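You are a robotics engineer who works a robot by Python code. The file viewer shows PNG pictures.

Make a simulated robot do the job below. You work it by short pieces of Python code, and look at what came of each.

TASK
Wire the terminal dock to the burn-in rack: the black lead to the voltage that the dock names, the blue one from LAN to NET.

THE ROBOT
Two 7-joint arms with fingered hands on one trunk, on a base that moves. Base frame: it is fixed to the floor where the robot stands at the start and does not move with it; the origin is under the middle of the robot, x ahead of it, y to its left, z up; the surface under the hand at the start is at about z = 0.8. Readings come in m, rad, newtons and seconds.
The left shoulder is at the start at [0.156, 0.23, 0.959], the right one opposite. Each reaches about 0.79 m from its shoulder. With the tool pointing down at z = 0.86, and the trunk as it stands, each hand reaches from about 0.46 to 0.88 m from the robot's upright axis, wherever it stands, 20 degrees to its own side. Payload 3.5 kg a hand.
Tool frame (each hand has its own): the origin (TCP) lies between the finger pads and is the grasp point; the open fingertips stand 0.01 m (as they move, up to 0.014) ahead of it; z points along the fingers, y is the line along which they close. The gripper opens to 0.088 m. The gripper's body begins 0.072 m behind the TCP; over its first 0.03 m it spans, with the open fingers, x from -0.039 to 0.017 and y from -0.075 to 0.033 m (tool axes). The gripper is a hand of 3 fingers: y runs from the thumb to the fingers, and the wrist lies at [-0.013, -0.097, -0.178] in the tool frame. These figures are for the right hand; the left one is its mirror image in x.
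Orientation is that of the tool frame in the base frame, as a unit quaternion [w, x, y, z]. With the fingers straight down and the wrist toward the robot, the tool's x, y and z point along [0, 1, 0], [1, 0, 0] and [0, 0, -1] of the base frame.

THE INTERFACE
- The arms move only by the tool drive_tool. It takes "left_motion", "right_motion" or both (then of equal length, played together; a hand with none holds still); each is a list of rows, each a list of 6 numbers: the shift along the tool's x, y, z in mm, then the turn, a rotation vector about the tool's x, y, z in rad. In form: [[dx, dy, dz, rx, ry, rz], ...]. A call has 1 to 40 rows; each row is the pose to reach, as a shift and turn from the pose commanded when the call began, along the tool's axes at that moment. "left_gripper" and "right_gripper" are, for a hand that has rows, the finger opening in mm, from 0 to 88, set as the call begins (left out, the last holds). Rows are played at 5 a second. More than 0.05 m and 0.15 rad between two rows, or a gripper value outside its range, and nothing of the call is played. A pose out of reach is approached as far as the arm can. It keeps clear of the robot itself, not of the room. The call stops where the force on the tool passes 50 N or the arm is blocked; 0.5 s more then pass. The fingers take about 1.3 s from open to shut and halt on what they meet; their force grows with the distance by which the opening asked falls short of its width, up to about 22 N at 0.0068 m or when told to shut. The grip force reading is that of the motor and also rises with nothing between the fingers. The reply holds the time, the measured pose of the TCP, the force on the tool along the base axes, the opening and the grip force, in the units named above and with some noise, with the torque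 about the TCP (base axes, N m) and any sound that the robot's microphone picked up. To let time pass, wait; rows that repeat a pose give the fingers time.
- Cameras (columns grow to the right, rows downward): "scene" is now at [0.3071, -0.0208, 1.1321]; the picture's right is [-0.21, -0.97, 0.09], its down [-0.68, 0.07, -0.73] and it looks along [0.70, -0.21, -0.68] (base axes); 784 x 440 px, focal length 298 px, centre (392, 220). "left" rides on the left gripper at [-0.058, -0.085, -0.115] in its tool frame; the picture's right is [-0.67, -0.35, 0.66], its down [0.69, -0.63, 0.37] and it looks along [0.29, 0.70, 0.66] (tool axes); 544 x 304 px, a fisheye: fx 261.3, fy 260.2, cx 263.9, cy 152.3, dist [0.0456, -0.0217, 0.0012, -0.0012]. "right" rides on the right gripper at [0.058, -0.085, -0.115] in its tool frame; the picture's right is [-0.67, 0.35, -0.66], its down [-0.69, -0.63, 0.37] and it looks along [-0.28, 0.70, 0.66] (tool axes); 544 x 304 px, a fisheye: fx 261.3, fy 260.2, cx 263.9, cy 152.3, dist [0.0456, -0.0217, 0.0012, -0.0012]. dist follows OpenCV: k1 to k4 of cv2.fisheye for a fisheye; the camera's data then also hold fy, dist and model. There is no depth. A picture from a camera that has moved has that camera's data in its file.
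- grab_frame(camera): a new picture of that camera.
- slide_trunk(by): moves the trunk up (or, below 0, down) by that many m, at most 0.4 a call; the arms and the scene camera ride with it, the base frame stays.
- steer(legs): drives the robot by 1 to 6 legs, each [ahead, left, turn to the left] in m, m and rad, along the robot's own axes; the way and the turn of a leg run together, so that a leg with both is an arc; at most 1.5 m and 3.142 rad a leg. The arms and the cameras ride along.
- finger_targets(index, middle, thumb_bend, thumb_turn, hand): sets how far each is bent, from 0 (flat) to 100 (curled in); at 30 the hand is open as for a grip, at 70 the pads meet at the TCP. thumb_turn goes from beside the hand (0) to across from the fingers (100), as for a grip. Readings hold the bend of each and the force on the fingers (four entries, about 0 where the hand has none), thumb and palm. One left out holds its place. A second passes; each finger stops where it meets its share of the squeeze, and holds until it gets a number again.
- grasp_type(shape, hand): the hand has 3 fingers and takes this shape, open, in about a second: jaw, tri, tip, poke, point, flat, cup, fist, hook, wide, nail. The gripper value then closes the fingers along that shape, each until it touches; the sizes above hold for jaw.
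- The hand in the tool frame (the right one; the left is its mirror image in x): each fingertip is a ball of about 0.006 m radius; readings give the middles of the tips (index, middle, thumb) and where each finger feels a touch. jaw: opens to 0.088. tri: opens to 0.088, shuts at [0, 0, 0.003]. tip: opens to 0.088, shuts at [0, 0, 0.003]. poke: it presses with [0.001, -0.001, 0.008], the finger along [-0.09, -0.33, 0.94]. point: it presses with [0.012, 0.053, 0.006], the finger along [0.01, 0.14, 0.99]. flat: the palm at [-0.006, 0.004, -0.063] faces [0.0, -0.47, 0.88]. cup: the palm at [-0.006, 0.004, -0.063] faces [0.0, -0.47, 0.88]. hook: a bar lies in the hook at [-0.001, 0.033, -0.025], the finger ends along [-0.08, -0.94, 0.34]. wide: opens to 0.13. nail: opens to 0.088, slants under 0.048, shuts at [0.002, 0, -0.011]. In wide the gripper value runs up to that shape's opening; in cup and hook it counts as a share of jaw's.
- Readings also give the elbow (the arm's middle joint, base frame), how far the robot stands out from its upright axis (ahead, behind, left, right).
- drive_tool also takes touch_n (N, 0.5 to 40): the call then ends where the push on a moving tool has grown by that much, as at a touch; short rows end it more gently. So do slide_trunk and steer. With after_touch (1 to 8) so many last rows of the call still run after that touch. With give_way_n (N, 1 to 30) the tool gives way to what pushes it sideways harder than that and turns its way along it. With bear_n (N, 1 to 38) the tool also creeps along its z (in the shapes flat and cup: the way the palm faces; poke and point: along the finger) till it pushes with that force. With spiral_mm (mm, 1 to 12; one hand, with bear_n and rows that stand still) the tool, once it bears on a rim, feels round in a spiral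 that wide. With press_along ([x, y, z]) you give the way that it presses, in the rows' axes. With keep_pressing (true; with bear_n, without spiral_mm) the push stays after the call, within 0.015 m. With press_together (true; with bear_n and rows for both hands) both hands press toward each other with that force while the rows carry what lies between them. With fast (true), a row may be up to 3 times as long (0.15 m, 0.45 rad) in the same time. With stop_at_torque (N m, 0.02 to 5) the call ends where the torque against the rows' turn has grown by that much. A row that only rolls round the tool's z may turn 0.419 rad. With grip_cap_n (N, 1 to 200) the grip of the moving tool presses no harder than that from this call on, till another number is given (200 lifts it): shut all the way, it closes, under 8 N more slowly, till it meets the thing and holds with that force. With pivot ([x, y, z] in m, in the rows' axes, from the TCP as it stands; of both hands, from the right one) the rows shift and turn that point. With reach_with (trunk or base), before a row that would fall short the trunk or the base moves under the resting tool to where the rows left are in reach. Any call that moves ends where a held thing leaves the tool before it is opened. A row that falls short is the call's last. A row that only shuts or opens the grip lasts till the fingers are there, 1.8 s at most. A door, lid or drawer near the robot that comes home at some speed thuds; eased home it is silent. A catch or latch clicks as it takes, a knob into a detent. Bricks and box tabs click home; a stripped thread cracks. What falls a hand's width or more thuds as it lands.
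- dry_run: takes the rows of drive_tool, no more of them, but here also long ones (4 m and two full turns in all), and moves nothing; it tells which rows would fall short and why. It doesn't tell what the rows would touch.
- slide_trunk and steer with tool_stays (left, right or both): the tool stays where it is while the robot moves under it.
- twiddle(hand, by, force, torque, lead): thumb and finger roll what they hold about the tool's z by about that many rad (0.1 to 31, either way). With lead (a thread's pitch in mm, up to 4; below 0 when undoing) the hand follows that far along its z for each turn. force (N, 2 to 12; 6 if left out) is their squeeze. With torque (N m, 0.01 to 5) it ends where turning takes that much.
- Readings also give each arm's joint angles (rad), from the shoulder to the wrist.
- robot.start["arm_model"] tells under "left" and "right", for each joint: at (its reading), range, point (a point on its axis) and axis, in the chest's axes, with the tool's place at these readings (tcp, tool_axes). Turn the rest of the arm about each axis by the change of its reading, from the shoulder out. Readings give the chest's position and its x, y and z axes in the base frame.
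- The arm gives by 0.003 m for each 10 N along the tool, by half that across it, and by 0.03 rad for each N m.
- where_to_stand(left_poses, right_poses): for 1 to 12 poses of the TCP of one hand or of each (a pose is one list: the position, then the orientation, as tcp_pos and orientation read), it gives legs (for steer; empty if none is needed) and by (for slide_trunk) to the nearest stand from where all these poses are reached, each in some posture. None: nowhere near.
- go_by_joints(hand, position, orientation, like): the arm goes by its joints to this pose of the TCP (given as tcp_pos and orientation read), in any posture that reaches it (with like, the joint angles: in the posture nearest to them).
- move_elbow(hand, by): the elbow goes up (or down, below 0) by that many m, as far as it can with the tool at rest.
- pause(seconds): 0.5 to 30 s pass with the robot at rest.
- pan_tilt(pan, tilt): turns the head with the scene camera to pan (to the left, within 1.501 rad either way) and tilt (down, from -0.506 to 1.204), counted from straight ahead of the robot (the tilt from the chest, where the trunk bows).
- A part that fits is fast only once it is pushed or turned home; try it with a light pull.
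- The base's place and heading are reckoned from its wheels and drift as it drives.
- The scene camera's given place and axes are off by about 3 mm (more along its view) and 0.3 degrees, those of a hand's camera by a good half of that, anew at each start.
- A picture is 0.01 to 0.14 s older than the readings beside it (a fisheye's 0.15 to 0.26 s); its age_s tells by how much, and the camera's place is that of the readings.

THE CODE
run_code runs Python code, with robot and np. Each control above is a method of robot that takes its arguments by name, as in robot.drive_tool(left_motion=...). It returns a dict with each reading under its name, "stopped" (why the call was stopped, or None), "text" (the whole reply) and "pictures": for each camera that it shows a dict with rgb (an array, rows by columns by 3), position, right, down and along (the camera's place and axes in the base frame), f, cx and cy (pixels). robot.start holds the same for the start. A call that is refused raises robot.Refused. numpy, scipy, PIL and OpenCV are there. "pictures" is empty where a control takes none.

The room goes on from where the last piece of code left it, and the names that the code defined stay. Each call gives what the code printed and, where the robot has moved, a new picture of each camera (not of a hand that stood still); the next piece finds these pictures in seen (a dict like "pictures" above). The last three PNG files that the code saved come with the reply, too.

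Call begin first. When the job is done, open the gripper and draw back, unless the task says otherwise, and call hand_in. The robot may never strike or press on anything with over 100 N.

Request:
begin()

```text
The code runs in /workdir/runs/start0.
time: 0.0
left_tcp_pos: [0.4738, 0.2443, 1.1131]
left_orientation: [0.0, 0.706, 0.708, -0.001]
left_ft_force: [-0.2, 0.0, 0.1]
left_moment: [0.0, 0.03, 0.02]
left_finger_gap: 0.0877
left_finger_force: 0.1
left_shape: jaw
left_bend: [30.0, 30.0, 30.0, 97.0]
left_finger forces: [0.0, 0.0, 0.0, 0.0, 0.0, 0.1]
left_fingertips: [[-0.005, 0.0488, 0.0023], [0.0088, 0.0497, 0.0031], [0.0009, -0.0494, 0.0005]]
left_joint angles: [2.539, 1.522, -1.025, 1.852, 2.721, -2.454, 1.897]
left_elbow: [0.2881, 0.4585, 1.109]
right_tcp_pos: [0.534, -0.1876, 1.086]
right_orientation: [-0.001, 0.707, 0.707, -0.001]
right_ft_force: [-0.3, -0.4, -0.5]
right_moment: [0.02, 0.0, -0.01]
right_finger_gap: 0.0875
right_finger_force: 0.1
right_shape: jaw
right_bend: [30.0, 30.0, 30.0, 97.0]
right_finger forces: [0.1, 0.0, 0.0, 0.0, 0.1, 0.0]
right_fingertips: [[0.0051, 0.0485, 0.0022], [-0.0091, 0.05, 0.0024], [0.0002, -0.0504, 0.0009]]
right_joint angles: [2.635, 1.368, -1.321, 1.787, -2.147, 2.096, -2.85]
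right_elbow: [0.3149, -0.4226, 1.1295]
trunk travel left (down, up): [-0.05, 0.405]
robot x, y, heading: [-0.0004, -0.0002, -0.0]
stands out: [0.598, 0.247, 0.53, 0.489]
chest position: [0.0995, 0.0004, 0.9475]
chest axes: [[0.908, -0.0001, -0.4189], [0.0, 1.0, -0.0002], [0.4189, 0.0002, 0.908]]
head pan, tilt: [-0.229, 0.33]
at 0 s; pictures: scene, right, left
```

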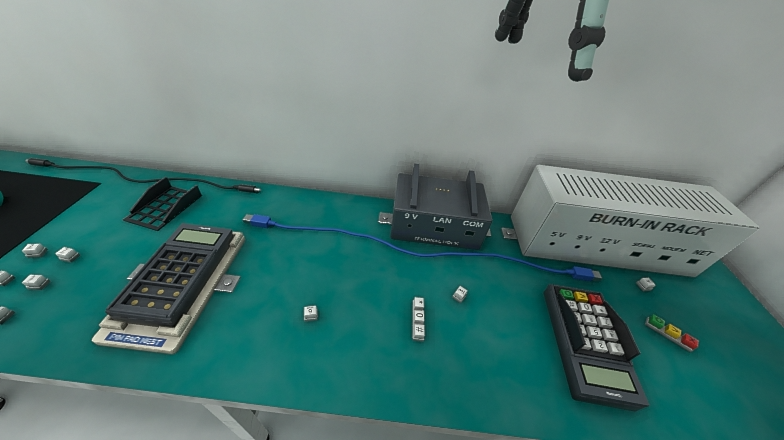

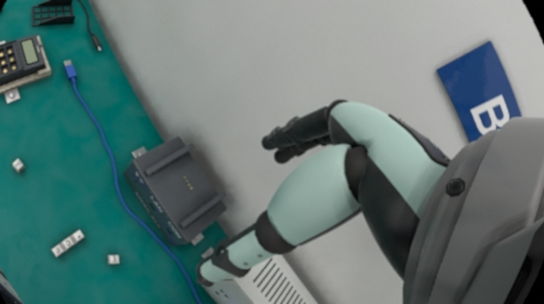

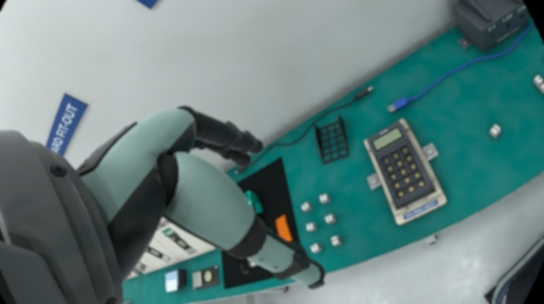

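```python
import numpy as np, cv2, json
from PIL import Image
s=robot.start
print(s.keys())
for k,v in s['pictures'].items():
    print(k,{a:b for a,b in v.items() if a!='rgb'})
print(s['arm_model'])
def crop(pic,box,scale,name):
    im=Image.fromarray(pic['rgb'] if isinstance(pic,dict) else pic).crop(box)
    im=im.resize((im.width*scale,im.height*scale),Image.BICUBIC); im.save(name)
sc=s['pictures']['scene']
crop(sc,(370,140,784,300),3,'a.png')
crop(sc,(0,130,330,280),4,'b.png')
```

```text
dict_keys(['stopped', 'text', 'time', 'left_tcp_pos', 'left_orientation', 'left_ft_force', 'left_moment', 'left_finger_gap', 'left_finger_force', 'left_shape', 'left_bend', 'left_finger forces', 'left_fingertips', 'left_joint angles', 'left_elbow', 'right_tcp_pos', 'right_orientation', 'right_ft_force', 'right_moment', 'right_finger_gap', 'right_finger_force', 'right_shape', 'right_bend', 'right_finger forces', 'right_fingertips', 'right_joint angles', 'right_elbow', 'trunk travel left (down, up)', 'robot x, y, heading', 'stands out', 'chest position', 'chest axes', 'head pan, tilt', 'pictures', 'arm_model'])
scene {'position': array([ 0.3071, -0.0208,  1.1321]), 'right': array([-0.2054, -0.9741,  0.0949]), 'down': array([-0.6832,  0.0732, -0.7265]), 'along': array([ 0.7007, -0.2141, -0.6805]), 'f': 298.1, 'cx': 392.0, 'cy': 220.0, 'age_s': 0.024}
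right {'position': array([ 0.4486, -0.1302,  1.2008]), 'right': array([ 0.3492, -0.6698,  0.6554]), 'down': array([-0.6301, -0.6854, -0.3647]), 'along': array([ 0.6935, -0.2856, -0.6614]), 'f': 261.3, 'cx': 263.9, 'cy': 152.3, 'fy': 260.2, 'dist': array([ 0.0456, -0.0217,  0.0012, -0.0012]), 'model': 'fisheye', 'age_s': 0.192}
left {'position': array([0.39  , 0.188 , 1.2281]), 'right': array([-0.3494, -0.6708, -0.6542]), 'down': array([-0.6306,  0.6848, -0.3653]), 'along': array([ 0.6931,  0.2848, -0.6622]), 'f': 261.3, 'cx': 263.9, 'cy': 152.3, 'fy': 260.2, 'dist': array([ 0.0456, -0.0217,  0.0012, -0.0012]), 'model': 'fisheye', 'age_s': 0.182}
{'left': {'at': [2.5391, 1.52175, -1.02416, 1.85214, 2.72027, -2.45428, 1.89665], 'range': [[-1.15192, 2.96706], [-0.40143, 2.56563], [-2.56563, 2.56563], [0.03491, 2.51327], [-2.86234, 2.86234], [-2.86234, 2.86234], [-3.00197, 3.00197]], 'point': [[0.0352, 0.1728, -0.0002], [0.0463, 0.2295, 0.0346], [0.0636, 0.3031, 0.0841], [0.1045, 0.4585, 0.2235], [0.1071, 0.4065, 0.3041], [0.1011, 0.2577, 0.4289], [0.1496, 0.2577, 0.4031]], 'axis': [[0.0015, -0.9553, -0.2957], [-0.8265, -0.1676, 0.5375], [-0.1911, -0.8144, -0.548], [0.9813, -0.1456, -0.1259], [0.0313, 0.7658, -0.6423], [-0.827, 0.2763, -0.4896], [-0.8828, -0.0002, 0.4697]], 'slides': [False, False, False, False, False, False, False], 'tcp': [0.264, 0.245, 0.3087], 'tool_axes': [[-0.0007, 1.0, -0.0009], [0.9064, 0.001, 0.4224], [0.4224, -0.0005, -0.9064]]}, 'right': {'at': [2.63562, 1.36799, -1.32121, 1.78757, -2.14658, 2.09701, -2.8503], 'range': [[-1.15192, 2.96706], [-0.40143, 2.56563], [-2.56563, 2.56563], [0.03491, 2.51327], [-2.86234, 2.86234], [-2.86234, 2.86234], [-3.00197, 3.00197]], 'point': [[0.0352, -0.1732, -0.0002], [0.0447, -0.2296, 0.0355], [0.0655, -0.2939, 0.0953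], [0.1196, -0.4239, 0.2548], [0.14, -0.363, 0.3261], [0.1668, -0.2002, 0.4288], [0.2153, -0.2002, 0.403]], 'axis': [[-0.0013, -0.9554, 0.2953], [0.8769, -0.1431, -0.4589], [0.2304, -0.7127, 0.6626], [-0.9539, -0.031, 0.2984], [0.138, 0.8377, 0.5283], [0.3253, 0.8296, -0.4538], [0.8828, -0.0001, -0.4697]], 'slides': [False, False, False, False, False, False, False], 'tcp': [0.3297, -0.1875, 0.3086], 'tool_axes': [[0.0006, 1.0, 0.0008], [0.9064, -0.0009, 0.4224], [0.4224, 0.0005, -0.9064]]}}
at 0 s; pictures: a.png, b.png
```

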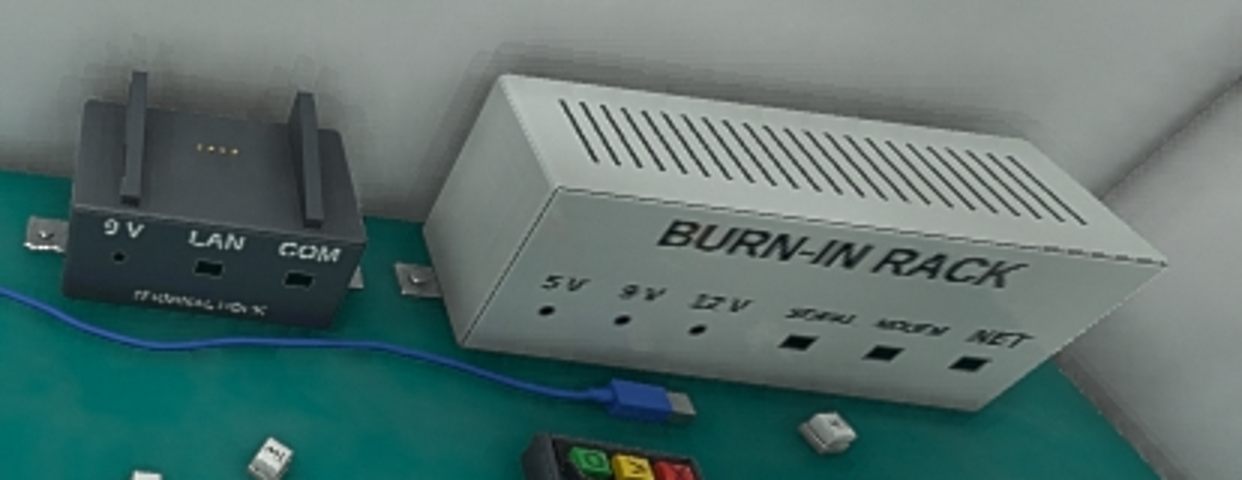

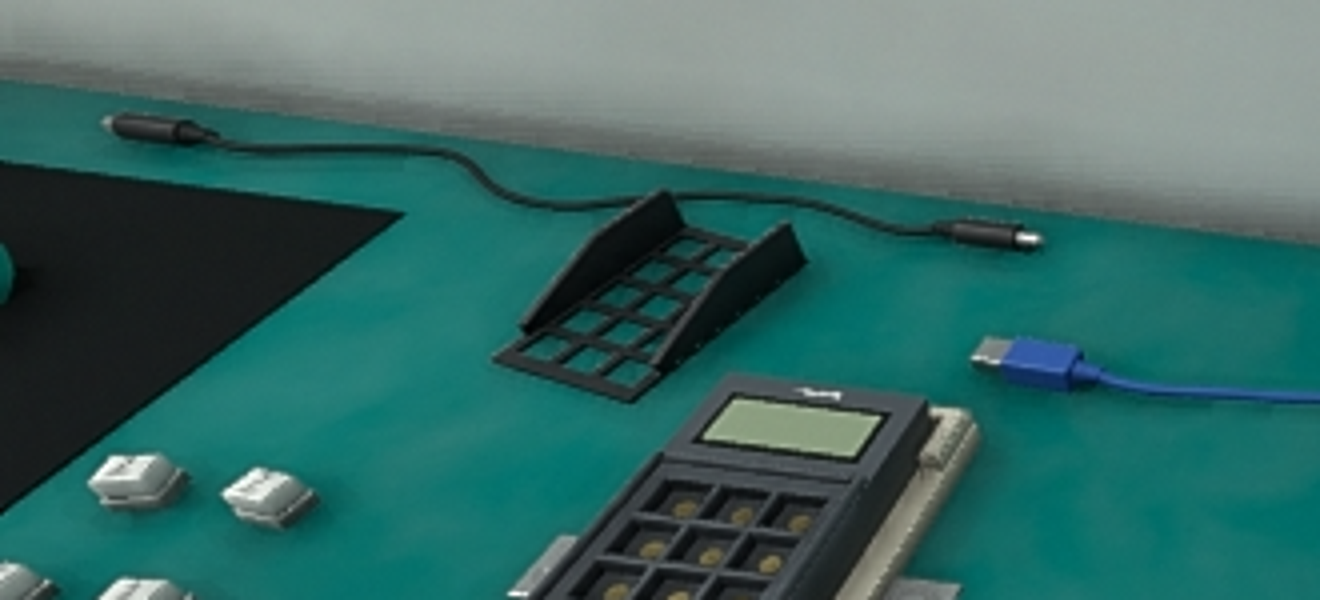

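```python
from scipy.spatial.transform import Rotation as Rot
np.set_printoptions(precision=4,suppress=True,linewidth=150)
def ray(pic,u,v):
    if pic.get('model')=='fisheye':
        K=np.array([[pic['f'],0,pic['cx']],[0,pic['fy'],pic['cy']],[0,0,1]])
        xy=cv2.fisheye.undistortPoints(np.array([[[u,v]]],float),K,np.array(pic['dist'],float))[0,0]
    else:
        xy=[(u-pic['cx'])/pic['f'],(v-pic['cy'])/pic['f']]
    d=np.array(pic['along'])+xy[0]*np.array(pic['right'])+xy[1]*np.array(pic['down'])
    return np.array(pic['position']),d/np.linalg.norm(d)
def onz(pic,u,v,z=0.8):
    o,d=ray(pic,u,v); return o+d*(z-o[2])/d[2]
def onplane(pic,u,v,p,n):
    o,d=ray(pic,u,v); return o+d*np.dot(np.array(p)-o,n)/np.dot(d,n)
def proj(pic,P):
    P=np.atleast_2d(P)-np.array(pic['position'])
    c=np.stack([P@pic['right'],P@pic['down'],P@pic['along']],1)
    if pic.get('model')=='fisheye':
        r=np.hypot(c[:,0],c[:,1]); th=np.arctan2(r,c[:,2]); k=pic['dist']
        td=th*(1+k[0]*th**2+k[1]*th**4+k[2]*th**6+k[3]*th**8)
        return np.stack([pic['cx']+pic['f']*td*c[:,0]/r,pic['cy']+pic['fy']*td*c[:,1]/r],1)
    return np.stack([pic['cx']+pic['f']*c[:,0]/c[:,2],pic['cy']+pic['f']*c[:,1]/c[:,2]],1)
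def tri(*obs):
    A=np.zeros((3,3));b=np.zeros(3);rs=[]
    for pic,u,v in obs:
        o,d=ray(pic,u,v);M=np.eye(3)-np.outer(d,d);A+=M;b+=M@o;rs.append((o,M))
    p=np.linalg.solve(A,b)
    return p,[round(float(np.linalg.norm(M@(p-o)))*1000,1) for o,M in rs]
S0=s['pictures']
for n,(u,v) in dict(blkL_tip=(26,161),blkL_rear=(48,163),blkR_tip=(261,190),blkR_rear=(237,188),bluL_tip=(243,218),bluL_rear=(270,222),bluR_tip=(601,275),bluR_rear=(573,272),dockFL=(391,238),dockFR=(481,249),rackFL=(524,255),rackFR=(695,277),rackBL=(511,217),wall1=(0,150),wall2=(330,191),front1=(0,373),front2=(540,439),key=(310,314),key2=(460,294),key3=(646,285),phoneTL=(547,290),phoneTR=(607,297),phoneBL=(573,399),phoneBR=(647,410)).items():
    print(n,onz(sc,u,v,0.8))
print(tri((sc,310,312),(S0['right'],18,164),(S0['left'],495,130)))
print(tri((sc,243,218),(S0['right'],67,60),(S0['left'],388,109)))
print(tri((sc,261,190),(S0['right'],101,51),(S0['left'],373,88)))
```

```text
blkL_tip [0.8603 0.471  0.8   ]
blkL_rear [0.852  0.4362 0.8   ]
blkR_tip [0.747  0.0849 0.8   ]
blkR_rear [0.7559 0.1242 0.8   ]
bluL_tip [0.6782 0.1043 0.8   ]
bluL_rear [0.6649 0.0641 0.8   ]
bluR_tip [ 0.4983 -0.4131  0.8   ]
bluR_rear [ 0.5095 -0.372   0.8   ]
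dockFL [ 0.6096 -0.1154  0.8   ]
dockFR [ 0.5703 -0.2495  0.8   ]
rackFL [ 0.5501 -0.313   0.8   ]
rackFR [ 0.4731 -0.5675  0.8   ]
rackBL [ 0.6341 -0.3364  0.8   ]
wall1 [0.899  0.5284 0.8   ]
wall2 [ 0.7343 -0.0306  0.8   ]
front1 [0.4819 0.2905 0.8   ]
front2 [ 0.3346 -0.204   0.8   ]
key [0.4994 0.0065 0.8   ]
key2 [ 0.4987 -0.1863  0.8   ]
key3 [ 0.4721 -0.4712  0.8   ]
phoneTL [ 0.4867 -0.3122  0.8   ]
phoneTR [ 0.4633 -0.3936  0.8   ]
phoneBL [ 0.3591 -0.2596  0.8   ]
phoneBR [ 0.3351 -0.3336  0.8   ]
(array([0.4983, 0.009 , 0.8052]), [3.0, 1.8, 1.6])
(array([0.6753, 0.1045, 0.8034]), [1.4, 1.1, 0.4])
(array([0.7447, 0.0871, 0.7996]), [3.0, 1.3, 3.1])
at 0 s; pictures: none, as the robot has not moved
```

```python
def save(pic,name,scale=1,box=None):
    im=Image.fromarray(pic['rgb'] if isinstance(pic,dict) else pic)
    if box: im=im.crop(box)
    if scale!=1: im=im.resize((int(im.width*scale),int(im.height*scale)),Image.BICUBIC)
    im.save(name)
def grab(c):
    r=robot.grab_frame(camera=c); return r['pictures'][c]
robot.pan_tilt(pan=0.6,tilt=0.35); P1=grab('scene'); save(P1,'a.png',1.5)
robot.pan_tilt(pan=-0.9,tilt=0.45); P2=grab('scene'); save(P2,'b.png',1.5)
r=robot.pan_tilt(pan=-0.28,tilt=1.1); P3=grab('scene'); save(P3,'c.png',1.5)
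print(r['text'])
```

```text
time: 5.0
left_tcp_pos: [0.474, 0.2443, 1.1132]
left_orientation: [0.0, 0.706, 0.708, -0.001]
left_ft_force: [-0.2, -0.8, -0.2]
left_moment: [-0.01, 0.0, 0.02]
left_finger_gap: 0.0877
left_finger_force: 0.0
left_shape: jaw
left_bend: [30.0, 30.0, 30.0, 97.0]
left_finger forces: [0.0, 0.0, 0.0, 0.0, 0.0, 0.1]
left_fingertips: [[-0.005, 0.0488, 0.0023], [0.0088, 0.0497, 0.0031], [0.0009, -0.0494, 0.0005]]
left_joint angles: [2.539, 1.522, -1.025, 1.85, 2.721, -2.454, 1.897]
left_elbow: [0.2886, 0.4591, 1.1073]
right_tcp_pos: [0.5341, -0.1877, 1.0862]
right_orientation: [-0.001, 0.707, 0.707, -0.001]
right_ft_force: [0.2, -0.2, -0.3]
right_moment: [-0.01, 0.04, -0.03]
right_finger_gap: 0.0875
right_finger_force: 0.1
right_shape: jaw
right_bend: [30.0, 30.0, 30.0, 97.0]
right_finger forces: [0.0, 0.0, 0.0, 0.0, 0.1, 0.0]
right_fingertips: [[0.0051, 0.0485, 0.0022], [-0.0091, 0.05, 0.0024], [0.0002, -0.0504, 0.0009]]
right_joint angles: [2.635, 1.368, -1.321, 1.785, -2.147, 2.098, -2.852]
right_elbow: [0.3149, -0.4226, 1.1295]
trunk travel left (down, up): [-0.05, 0.405]
robot x, y, heading: [-0.0004, -0.0002, -0.0]
stands out: [0.598, 0.247, 0.529, 0.489]
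chest position: [0.0995, 0.0004, 0.9475]
chest axes: [[0.908, -0.0001, -0.4189], [0.0, 1.0, -0.0002], [0.4189, 0.0002, 0.908]]
head pan, tilt: [-0.281, 1.1]
at 5 s; pictures: scene, a.png, b.png, c.png
```

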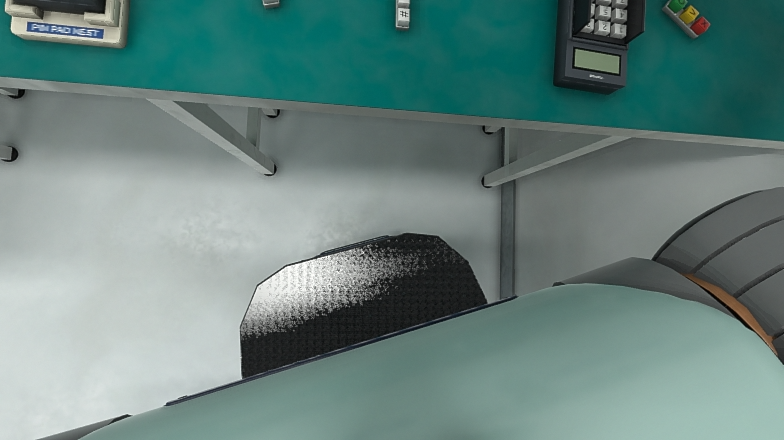

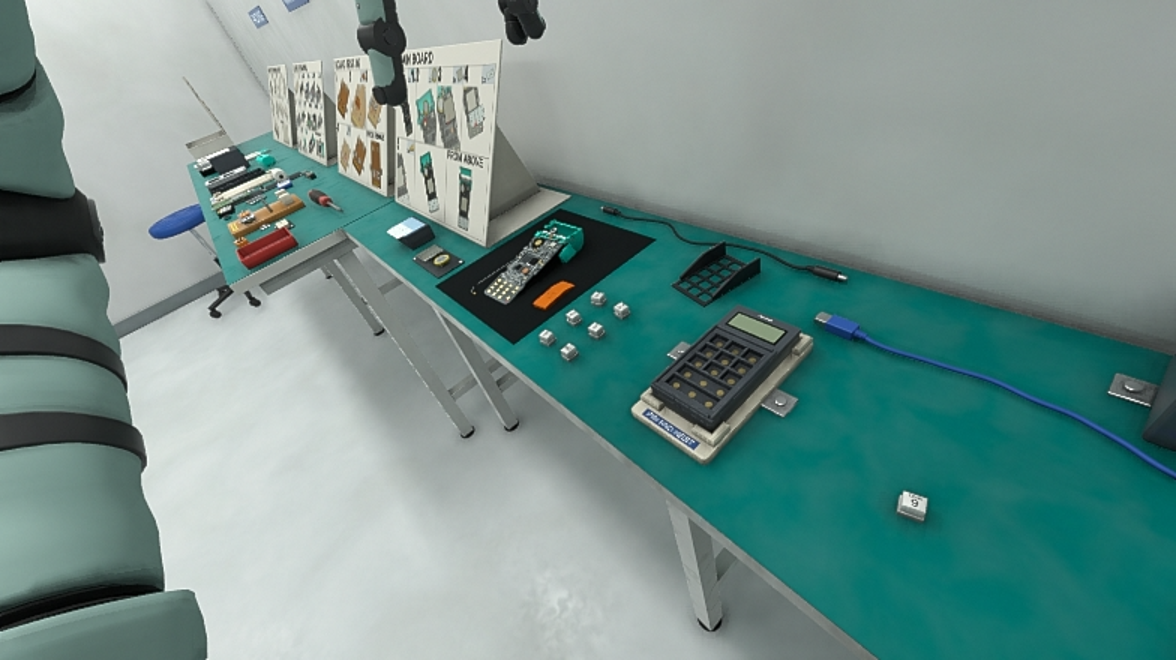

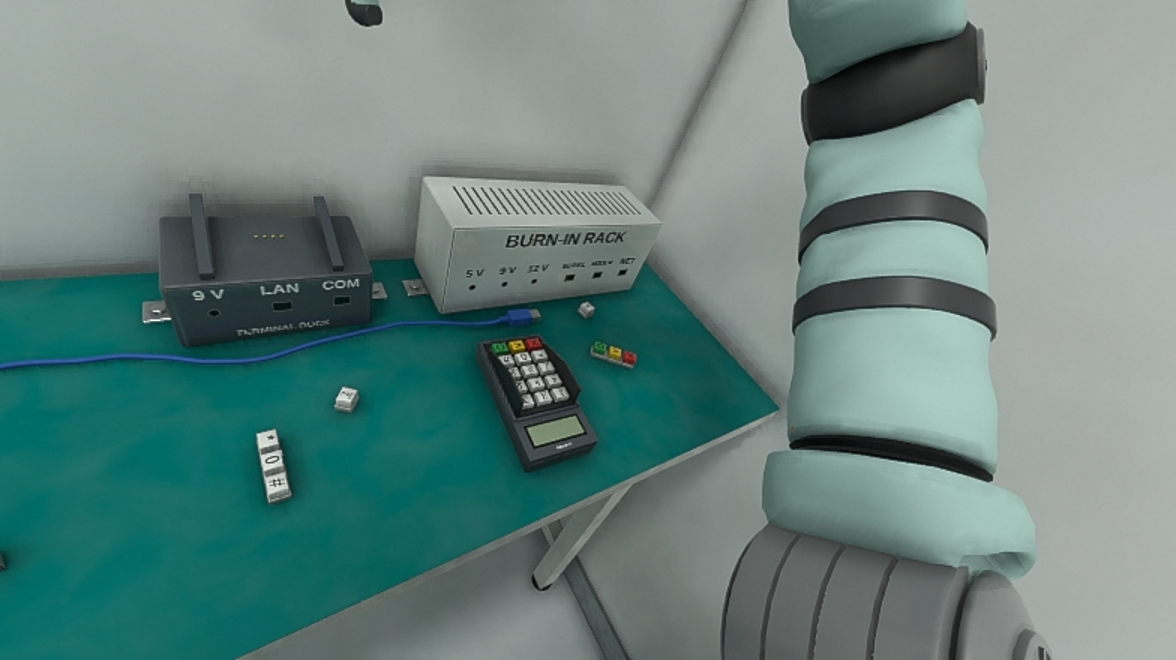

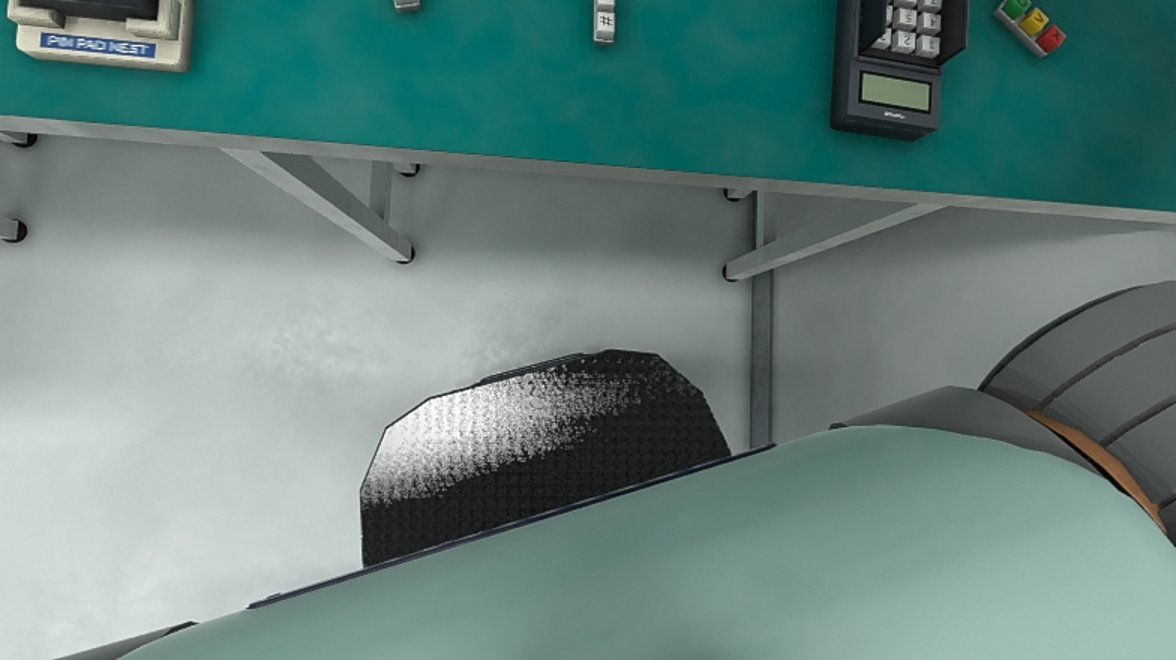

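```python
th=np.radians(-16.5)
U=np.array([np.cos(th),np.sin(th),0]);V=np.array([-np.sin(th),np.cos(th),0]);Z=np.array([0,0,1.])
def T(p): return np.array([np.dot(p,U),np.dot(p,V),p[2]])
def B(u,v,z): return u*U+v*V+z*Z
print('floor wall',T(onz(P3,500,200,0)),T(onz(P3,500,290,0)),T(onz(P3,515,200,0.1)))
print('table corner',T(onz(P2,780/1.5,408/1.5)),T(onz(P2,648/1.5,262/1.5)),T(onz(P2,300/1.5,627/1.5)))
print('legs',T(onz(P3,270,172,0)),T(onz(P3,487,182,0)),T(onz(P3,490,130,0)),T(onz(P3,10,155,0)))
def ortho(pic,u0,u1,v0,v1,z=0.8,res=0.001):
    us=np.arange(u1,u0,-res);vs=np.arange(v1,v0,-res)
    uu,vv=np.meshgrid(us,vs,indexing='ij')
    P=uu.reshape(-1,1)*U+vv.reshape(-1,1)*V+z*Z
    q=proj(pic,P).astype(np.float32)
    im=cv2.remap(pic['rgb'],q[:,0].reshape(uu.shape),q[:,1].reshape(uu.shape),cv2.INTER_CUBIC)
    im=np.ascontiguousarray(im)
    st=0.05 if res>=0.0005 else 0.01
    for u in np.arange(np.ceil(u0/st)*st,u1,st):
        y=int(round((u1-u)/res)); cv2.line(im,(0,y),(8,y),(255,255,0),1); cv2.putText(im,'%.2f'%u,(10,y+4),0,0.35,(255,255,0),1)
        for v in np.arange(np.ceil(v0/st)*st,v1,st):
            cv2.circle(im,(int(round((v1-v)/res)),y),1,(255,0,0),-1)
    for v in np.arange(np.ceil(v0/st)*st,v1,st):
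        x=int(round((v1-v)/res)); cv2.line(im,(x,0),(x,8),(255,255,0),1); cv2.putText(im,'%.2f'%v,(x-12,20),0,0.35,(255,255,0),1)
    return im
save(ortho(sc,0.33,0.76,-0.55,0.75,0.802),'a.png')
save(ortho(P2,0.33,0.76,-0.6,0.2,0.802,0.0007),'b.png')
save(ortho(P1,0.33,0.76,0.0,0.85,0.802,0.0007),'c.png')
```

```text
floor wall [ 0.4037 -0.4861  0.    ] [ 0.0608 -0.4902  0.    ] [ 0.3919 -0.4918  0.1   ]
table corner [ 0.3775 -0.4851  0.8   ] [ 0.6676 -0.491   0.8   ] [0.3778 0.0166 0.8   ]
legs [0.4638 0.37   0.    ] [ 0.4709 -0.4328  0.    ] [ 0.6756 -0.4421  0.    ] [0.4729 1.1785 0.    ]
at 5 s; pictures: a.png, b.png, c.png
```

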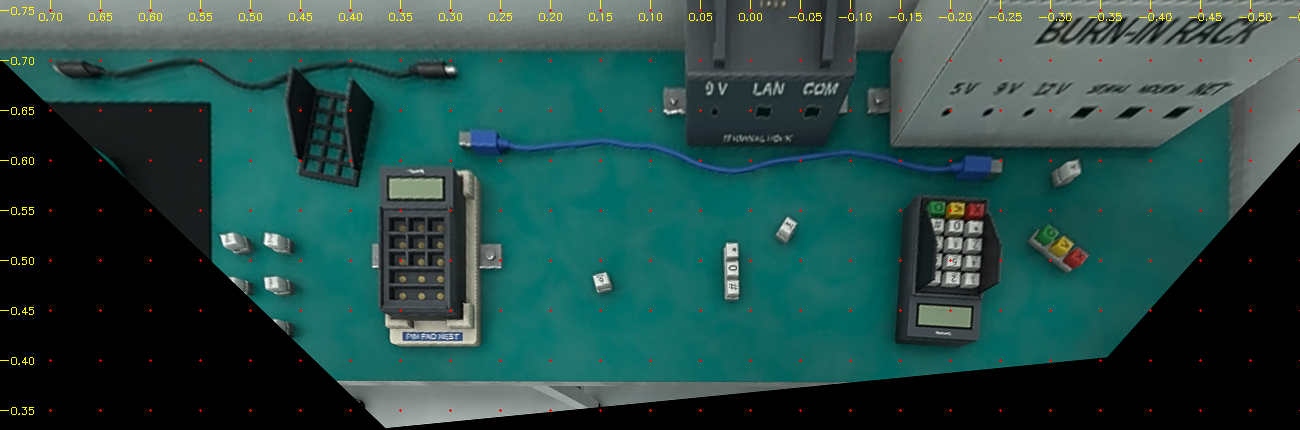

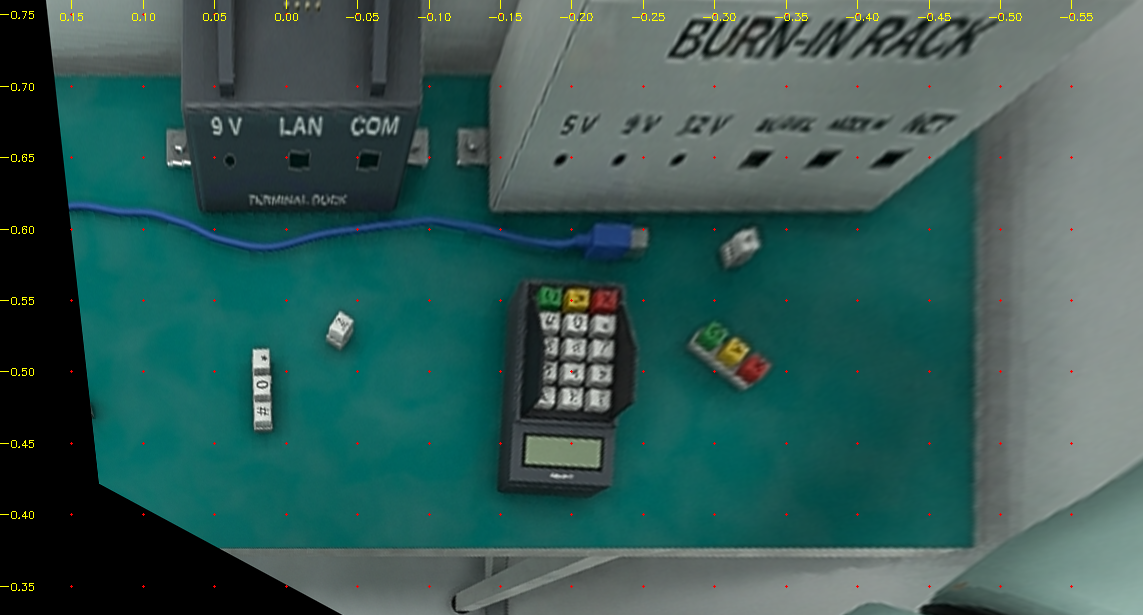

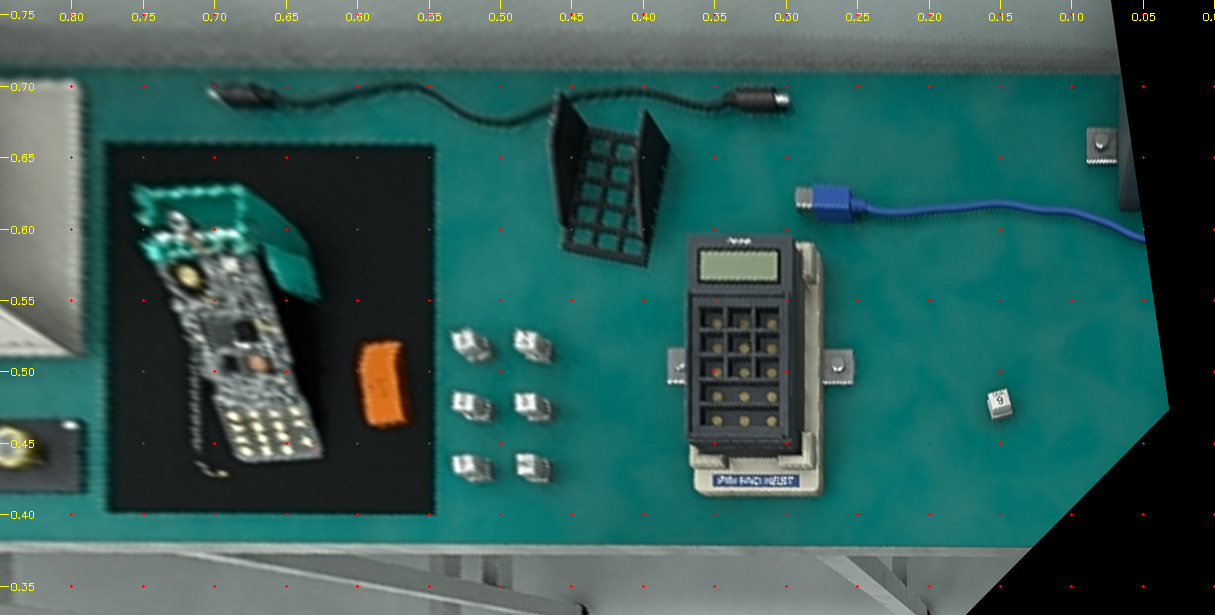

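```python
last=[r]
def st(): return last[0]
def q2R(q): return Rot.from_quat([q[1],q[2],q[3],q[0]]).as_matrix()
def R2q(R):
    q=Rot.from_matrix(R).as_quat(); return [float(q[3]),float(q[0]),float(q[1]),float(q[2])]
def call(name,**k):
    r=getattr(robot,name)(**k)
    if 'left_tcp_pos' in r: last[0]=r
    if r.get('stopped'): print('STOPPED',name,r['stopped'])
    return r
def pose(h,r=None):
    r=r or st(); return np.array(r[h+'_tcp_pos']),q2R(r[h+'_orientation'])
TB=np.stack([U,V,Z],1)
def rep(h=None):
    r=st()
    for hh in ([h] if h else ['left','right']):
        p,R=pose(hh)
        print(hh,'tcp',T(p),'x',T(R[:,0]).round(2),'z',T(R[:,2]).round(2),'F',T(np.array(r[hh+'_ft_force'])).round(1),'gap',r[hh+'_finger_gap'],'gf',r[hh+'_finger_force'],'elb',T(np.array(r[hh+'_elbow'])).round(3),'q',r[hh+'_joint angles'])
def base():
    x,y,h=st()['robot x, y, heading']; print('base',T(np.array([x,y,0]))[:2],np.degrees(h-th).round(1),'out',st()['stands out'],'trunk',st()['trunk travel left (down, up)'])
r=call('steer',legs=[[0.028,0.096,0],[0,0,-0.288]])
call('pan_tilt',pan=-0.3,tilt=0.35)
rep();base()
P4=grab('scene')
for n,(u,v) in dict(d9=(409.7,225.7),lan=(439.5,229.3),r9=(577.5,246.7),net=(693,261.5),rTL=(555.5,202.7),rTR=(758,228),dTL=(394,208.5)).items():
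    print(n,T(onplane(sc,u,v,B(0.615,0,0),U)))
```

```text
left tcp [0.4725 0.3444 1.1132] x [-0.  1. -0.] z [-0. -0. -1.] F [-0.4 -0.3  0.1] gap 0.0877 gf 0.2 elb [0.288 0.561 1.106] q [2.539, 1.522, -1.025, 1.85, 2.721, -2.454, 1.897]
right tcp [ 0.5328 -0.0873  1.0862] x [ 0.  1. -0.] z [-0. -0. -1.] F [-0.5 -0.2 -0.3] gap 0.0875 gf 0.0 elb [ 0.312 -0.322  1.126] q [2.635, 1.368, -1.321, 1.785, -2.147, 2.098, -2.852]
base [0.0009 0.0992] -0.1 out [0.598, 0.262, 0.529, 0.489] trunk [-0.05, 0.405]
d9 [0.615  0.0379 0.833 ]
lan [ 0.615  -0.0058  0.8332]
r9 [ 0.615  -0.2095  0.8328]
net [ 0.615  -0.3814  0.832 ]
rTL [ 0.615  -0.1423  0.9059]
rTR [ 0.615  -0.4083  0.9061]
dTL [0.615  0.0639 0.862 ]
at 9 s; pictures: scene, right, left
```

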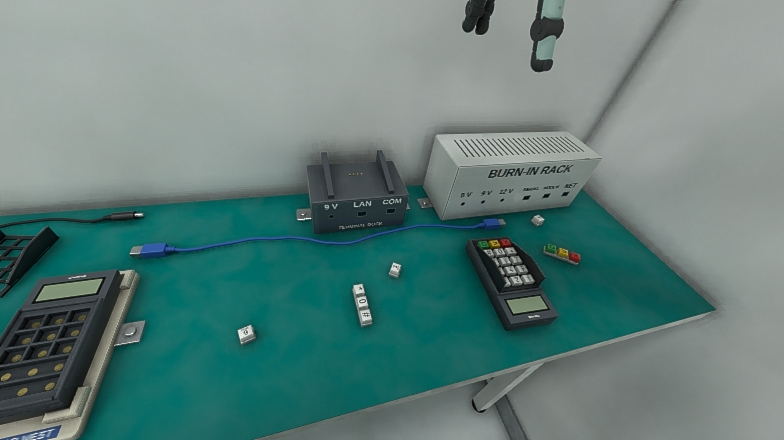

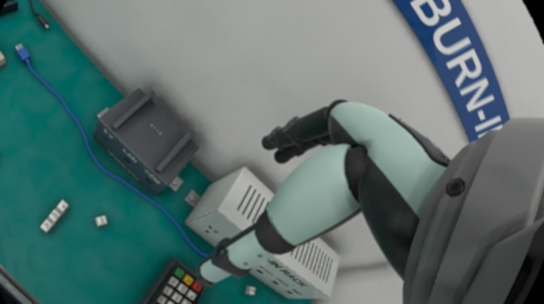

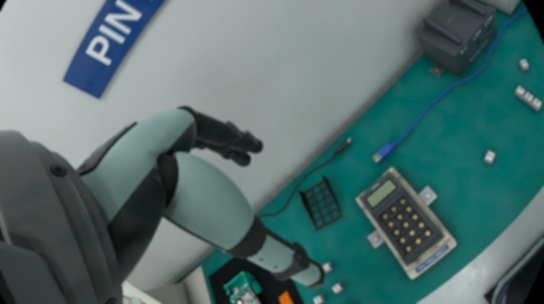

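```python
from scipy.spatial.transform import Slerp
R0=np.stack([V,U,-Z],1)
def rz(a): return Rot.from_rotvec([0,0,np.radians(a)]).as_matrix()
def rx(a): return Rot.from_rotvec([np.radians(a),0,0]).as_matrix()
def ry(a): return Rot.from_rotvec([0,np.radians(a),0]).as_matrix()
def ori(yaw=0,pitch=0,roll=0):
    # yaw about up; roll about the (level) tool x; pitch about tool y
    return rz(yaw)@R0@rx(roll)@ry(pitch)
def mkrows(h,wps,step=0.025,ang=0.1,n=None):
    p0,Ra=pose(h); rows=[]; pp,RR=p0,Ra
    for i,(p,R) in enumerate(wps):
        if R is None: R=RR
        if p is None: p=pp
        rv=Rot.from_matrix(RR.T@R).as_rotvec()
        k=n[i] if n else max(1,int(np.ceil(max(np.linalg.norm(p-pp)/step,np.linalg.norm(rv)/ang))))
        for j in range(1,k+1):
            t=j/k; pj=pp+(p-pp)*t; Rj=RR@Rot.from_rotvec(rv*t).as_matrix()
            rows.append([float(x) for x in list(Ra.T@(pj-p0)*1000)+list(Rot.from_matrix(Ra.T@Rj).as_rotvec())])
        pp,RR=p,R
    return rows
def go(h,p=None,R=None,step=0.025,ang=0.1,grip=None,**kw):
    p0,Ra=pose(h)
    P=p0 if p is None else B(*p); R=Ra if R is None else R
    rv=np.linalg.norm(Rot.from_matrix(Ra.T@R).as_rotvec())
    k=max(1,int(np.ceil(max(np.linalg.norm(P-p0)/step,rv/ang)))); k=min(k,40)
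    a={h+'_motion':mkrows(h,[(P,R)],n=[k])}
    if grip is not None: a[h+'_gripper']=grip
    r=call('drive_tool',**a,**kw)
    p1,R1=pose(h); e=np.linalg.norm(p1-P); ea=np.linalg.norm(Rot.from_matrix(R1.T@R).as_rotvec())
    if e>0.003 or ea>0.03: print('off by',round(e,4),round(ea,3))
    return r
def dry(h,p,R):
    r=robot.dry_run(**{h+'_motion':mkrows(h,[(B(*p),R)],step=0.04,ang=0.14)}); print(r['text'][:700]); return r
def grip(h,w,n=3,**kw):
    return call('drive_tool',**{h+'_motion':[[0]*6]*n,h+'_gripper':w},**kw)
dry('right',(0.56,0.12,0.92),ori(0))
r=go('right',(0.56,0.12,0.92),ori(0),grip=25)
rep('right'); print(st()['right_fingertips'])
call('pan_tilt',pan=0.0,tilt=0.3)
```

```text
every row is in reach
right fingertips at the last pose, as now bent (base frame): [[0.618, -0.054, 0.919], [0.615, -0.068, 0.918], [0.522, -0.03, 0.92]]
right tcp [0.5586 0.1188 0.9213] x [ 0.  1. -0.] z [-0. -0. -1.] F [0.1 0.2 0.6] gap 0.0254 gf 0.2 elb [ 0.423 -0.18   1.09 ] q [2.388, 0.784, -1.375, 1.806, -2.361, 1.887, -2.192]
[[0.0051, 0.0182, 0.0025], [-0.0089, 0.0182, 0.0034], [0.0004, -0.0188, 0.0029]]
at 13 s; pictures: scene, right
```

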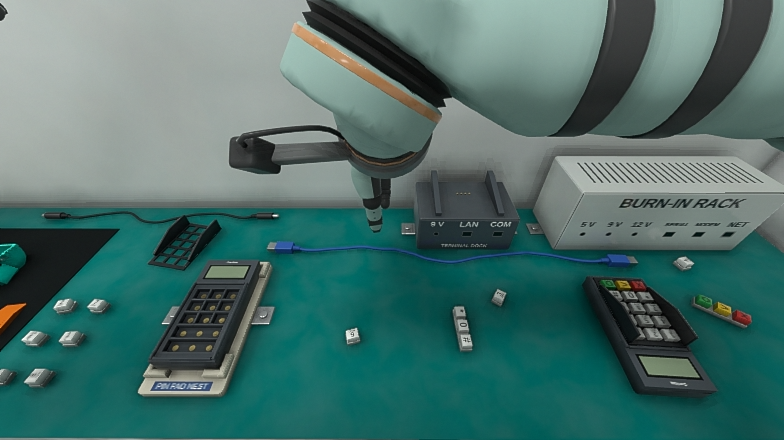

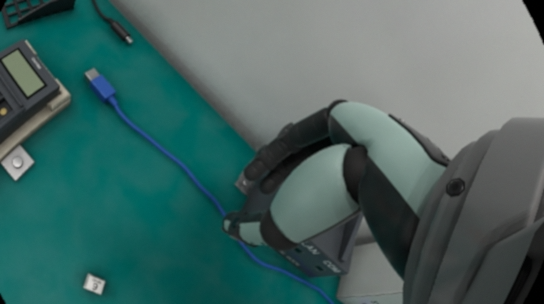

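```python
dry('right',(0.56,0.03,0.90),ori(90,-15))
r=go('right',(0.56,0.03,0.90),ori(90,-15))
rep('right');base()
A1=grab('scene');A2=grab('right')
save(A1,'a.png',3,(300,60,640,300)); save(A2,'b.png',2.5)
```

```text
right hand would fall short: row 9, 10, 11, 12 (row 9: joint 7 at its end (1 is at the shoulder); short by 0.009 m and 0.175 rad; another posture of the arm reaches the last pose; with reach_with the robot looks for a place from which the rows are in reach)
right fingertips at the last pose, as now bent (base frame): [[0.547, -0.112, 0.895], [0.56, -0.116, 0.899], [0.541, -0.148, 0.897]]
off by 0.0334 0.578
right tcp [0.5594 0.0625 0.9076] x [-0.82  0.54 -0.17] z [ 0.17 -0.05 -0.98] F [-0.4  0.1 -0.5] gap 0.0255 gf 0.1 elb [ 0.367 -0.281  1.115] q [2.539, 1.166, -1.726, 1.997, -1.716, 0.925, -2.993]
base [0.0009 0.0991] -0.1 out [0.598, 0.262, 0.529, 0.448] trunk [-0.05, 0.405]
at 16 s; pictures: scene, right, a.png, b.png
```

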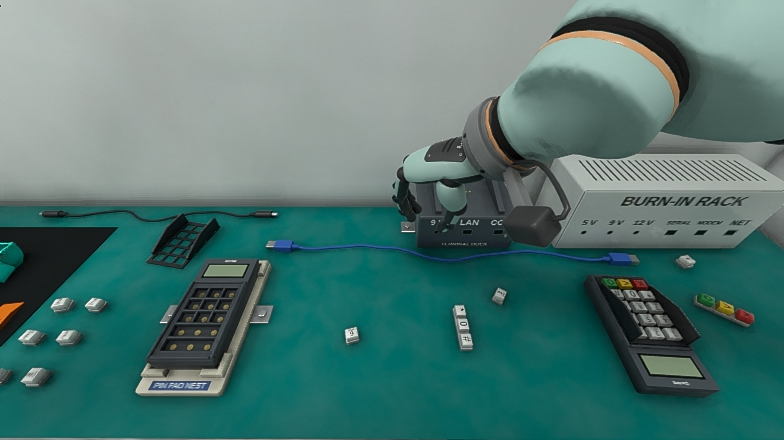

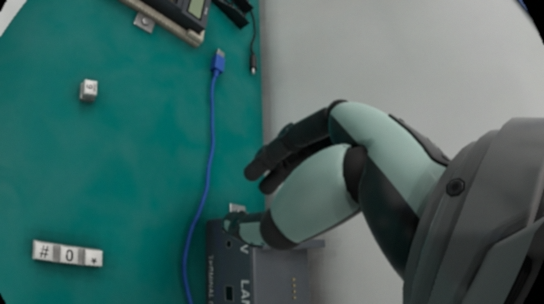

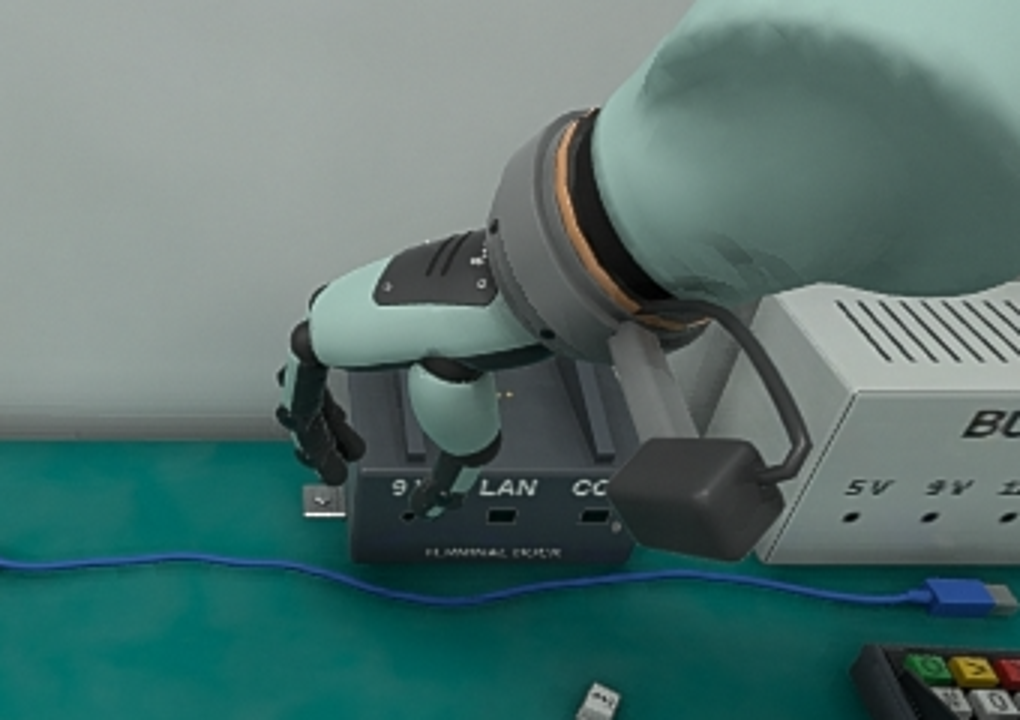

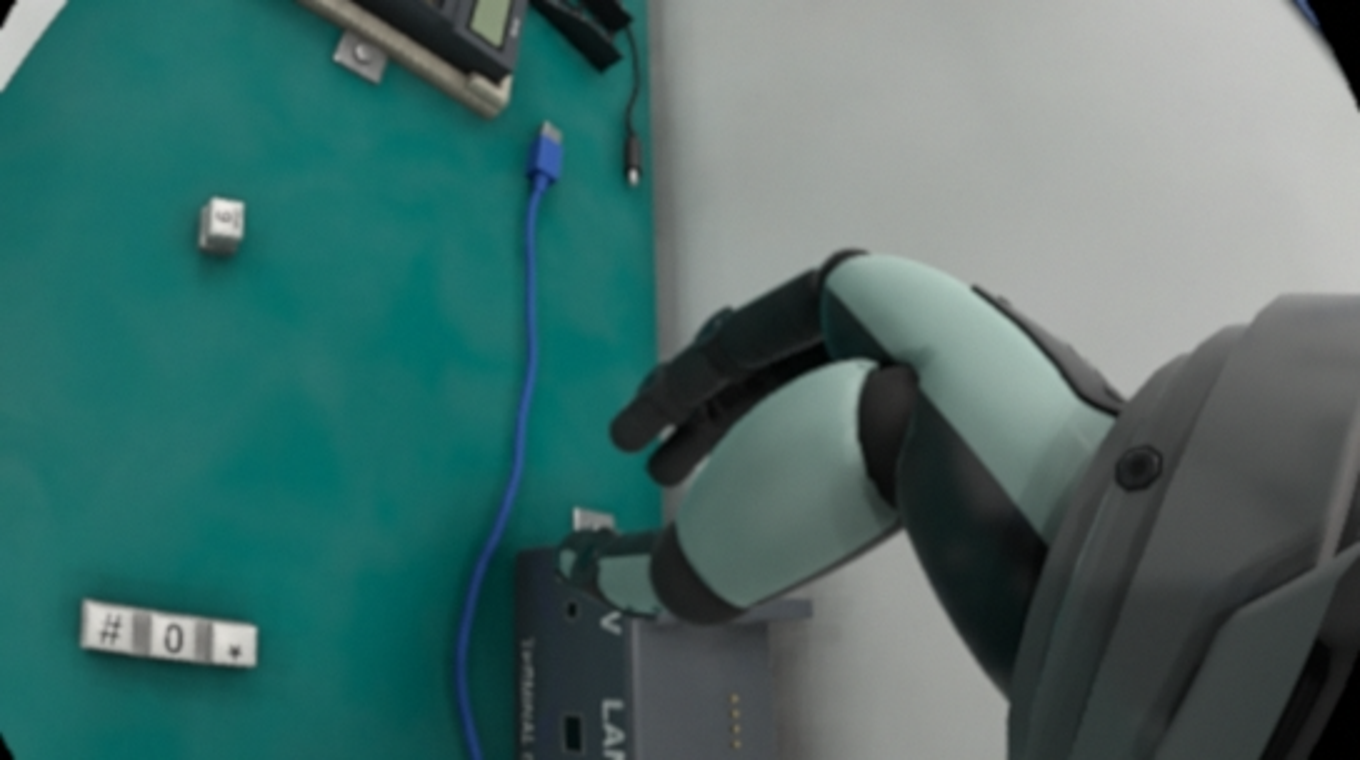

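```python
from scipy.optimize import least_squares
AM=robot.start['arm_model']
def chest(r=None):
    r=r or st(); return np.array(r['chest position']),np.array(r['chest axes'])
def fk(h,q,ch=None):
    m=AM[h]; R=np.eye(3); t=np.zeros(3); pts=[]
    for i in range(7):
        a=np.array(m['axis'][i]);a=a/np.linalg.norm(a); p=np.array(m['point'][i])
        pts.append(R@p+t)
        Ri=Rot.from_rotvec(a*(q[i]-m['at'][i])).as_matrix()
        t=t+R@(p-Ri@p); R=R@Ri
    P=R@np.array(m['tcp'])+t; Rt=R@np.array(m['tool_axes']).T
    c,A=ch or chest()
    return c+A.T@P, A.T@Rt, np.array([c+A.T@p for p in pts])
for h in ['left','right']:
    P,R,pts=fk(h,st()[h+'_joint angles']); p,Rm=pose(h)
    print(h,P-p,Rot.from_matrix(R.T@Rm).as_rotvec(),pts[3]-np.array(st()[h+'_elbow']))
    print([ (Rm.T@(x-p)).round(3) for x in pts[4:]])
def ik(h,P,R,q0,ch=None,w=0.002):
    rg=np.array(AM[h]['range']); q0=np.clip(q0,rg[:,0]+0.021,rg[:,1]-0.021)
    def f(q):
        p,r_,pts=fk(h,q,ch)
        return np.r_[p-P,0.2*Rot.from_matrix(r_.T@R).as_rotvec(),w*(q-q0)]
    s_=least_squares(f,q0,bounds=(rg[:,0]+0.02,rg[:,1]-0.02),max_nfev=60)
    return s_.x,np.linalg.norm(s_.fun[:6])
def sols(h,p,R,n=20,ch=None,seed=0):
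    rg=np.array(AM[h]['range']); rng=np.random.default_rng(seed); out=[]
    for i in range(n):
        q0=rng.uniform(rg[:,0],rg[:,1]); q0[:4]=[2.2,0.9,-1.2,1.7]+rng.normal(0,0.5,4)
        q,e=ik(h,B(*p),R,q0,ch,w=0.0003)
        if e<0.001: out.append(q)
    out.sort(key=lambda q:(q[4]>0,q[5]>0,q[2]))
    for q in out:
        pts=fk(h,q,ch)[2]; print(q.round(2),'elb',T(pts[3]).round(2),'w',T(pts[5]).round(2))
    return out
import time; t0=time.time()
print('R insert'); o=sols('right',(0.597,-0.21,0.832),ori(90,-20),16)
print('R pick'); o=sols('right',(0.62,-0.1,0.81),ori(0,-20),16)
print(time.time()-t0)
```

```text
left [-0.0054  0.0009  0.0036] [ 0.0039 -0.0011 -0.0012] [-0.0029 -0.0014  0.0018]
[array([ 0.16 , -0.148, -0.064]), array([ 0.012, -0.103, -0.181]), array([ 0.012, -0.07 , -0.137])]
right [-0.0045 -0.0006  0.0027] [ 0.0018  0.0044 -0.0004] [ 0.0006  0.0007 -0.001 ]
[array([-0.063, -0.285, -0.213]), array([-0.01 , -0.101, -0.181]), array([-0.01 , -0.068, -0.137])]
R insert
[ 2.75  1.56 -2.55  1.68 -0.64  0.95  1.14] elb [ 0.28 -0.37  1.09] w [ 0.55 -0.31  1.  ]
[ 2.55  1.63 -2.26  1.69 -0.82  1.01  1.25] elb [ 0.28 -0.38  1.06] w [ 0.55 -0.31  1.  ]
[ 2.44  1.65 -2.11  1.7  -0.89  1.04  1.28] elb [ 0.28 -0.39  1.05] w [ 0.55 -0.31  1.  ]
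[ 2.37  1.67 -2.02  1.7  -0.93  1.05  1.3 ] elb [ 0.28 -0.39  1.05] w [ 0.55 -0.31  1.  ]
[ 1.89  1.69 -1.44  1.7  -1.11  1.15  1.39] elb [ 0.28 -0.4   1.02] w [ 0.55 -0.31  1.  ]
[ 1.06  1.32 -0.17  1.67 -1.82  1.71  1.45] elb [ 0.3  -0.4   0.89] w [ 0.55 -0.31  1.  ]
[ 1.93  1.69 -1.48  1.7   2.67 -1.15 -1.13] elb [ 0.28 -0.4   1.02] w [ 0.55 -0.31  1.  ]
[ 1.82  1.68 -1.35  1.7   2.65 -1.17 -1.1 ] elb [ 0.28 -0.4   1.01] w [ 0.55 -0.31  1.  ]
[ 1.28  1.57 -0.64  1.68  2.51 -1.37 -0.89] elb [ 0.28 -0.41  0.96] w [ 0.55 -0.31  1.  ]
[ 1.11  1.44 -0.34  1.67  2.42 -1.55 -0.75] elb [ 0.29 -0.41  0.92] w [ 0.55 -0.31  1.  ]
[ 1.06  1.32 -0.17  1.67  2.37 -1.7  -0.65] elb [ 0.3  -0.4   0.89] w [ 0.55 -0.31  1.  ]
R pick
[ 2.82  0.87 -2.55  1.94 -2.04  0.98 -1.95] elb [ 0.36 -0.2   1.17] w [ 0.52 -0.05  0.98]
[ 2.53  1.1  -2.1   1.96 -2.33  1.39 -2.21] elb [ 0.38 -0.27  1.11] w [ 0.52 -0.05  0.98]
[ 2.53  1.1  -2.1   1.96 -2.33  1.4  -2.21] elb [ 0.38 -0.27  1.1 ] w [ 0.52 -0.05  0.98]
[ 2.57  1.08 -2.16  1.95  1.6  -1.35  1.72] elb [ 0.38 -0.26  1.11] w [ 0.52 -0.05  0.98]
[ 2.53  1.1  -2.1   1.96  1.6  -1.39  1.73] elb [ 0.38 -0.27  1.1 ] w [ 0.52 -0.05  0.98]
[ 2.15  1.18 -1.6   1.96  1.61 -1.75  1.74] elb [ 0.39 -0.3   1.03] w [ 0.52 -0.05  0.98]
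[ 2.04  1.18 -1.46  1.96  1.62 -1.84  1.74] elb [ 0.4  -0.31  1.01] w [ 0.52 -0.05  0.98]
[ 1.9   1.16 -1.28  1.96  1.62 -1.96  1.75] elb [ 0.4  -0.31  0.99] w [ 0.52 -0.05  0.98]
[ 1.89  1.16 -1.26  1.96  1.62 -1.98  1.75] elb [ 0.4  -0.31  0.98] w [ 0.52 -0.05  0.98]
[ 1.7   1.09 -1.01  1.95  1.63 -2.16  1.76] elb [ 0.4  -0.31  0.94] w [ 0.52 -0.05  0.98]
[ 1.55  1.   -0.79  1.95  1.64 -2.36  1.78] elb [ 0.41 -0.3   0.9 ] w [ 0.52 -0.05  0.98]
[ 1.34  0.72 -0.43  1.94  2.28  2.84  2.44] elb [ 0.41 -0.25  0.82] w [ 0.52 -0.05  0.98]
[1.24 0.08 0.08 1.93 1.45 2.84 1.67] elb [ 0.38 -0.1   0.74] w [ 0.52 -0.05  0.98]
3.5255823135375977
at 16 s; pictures: none, as the robot has not moved
```

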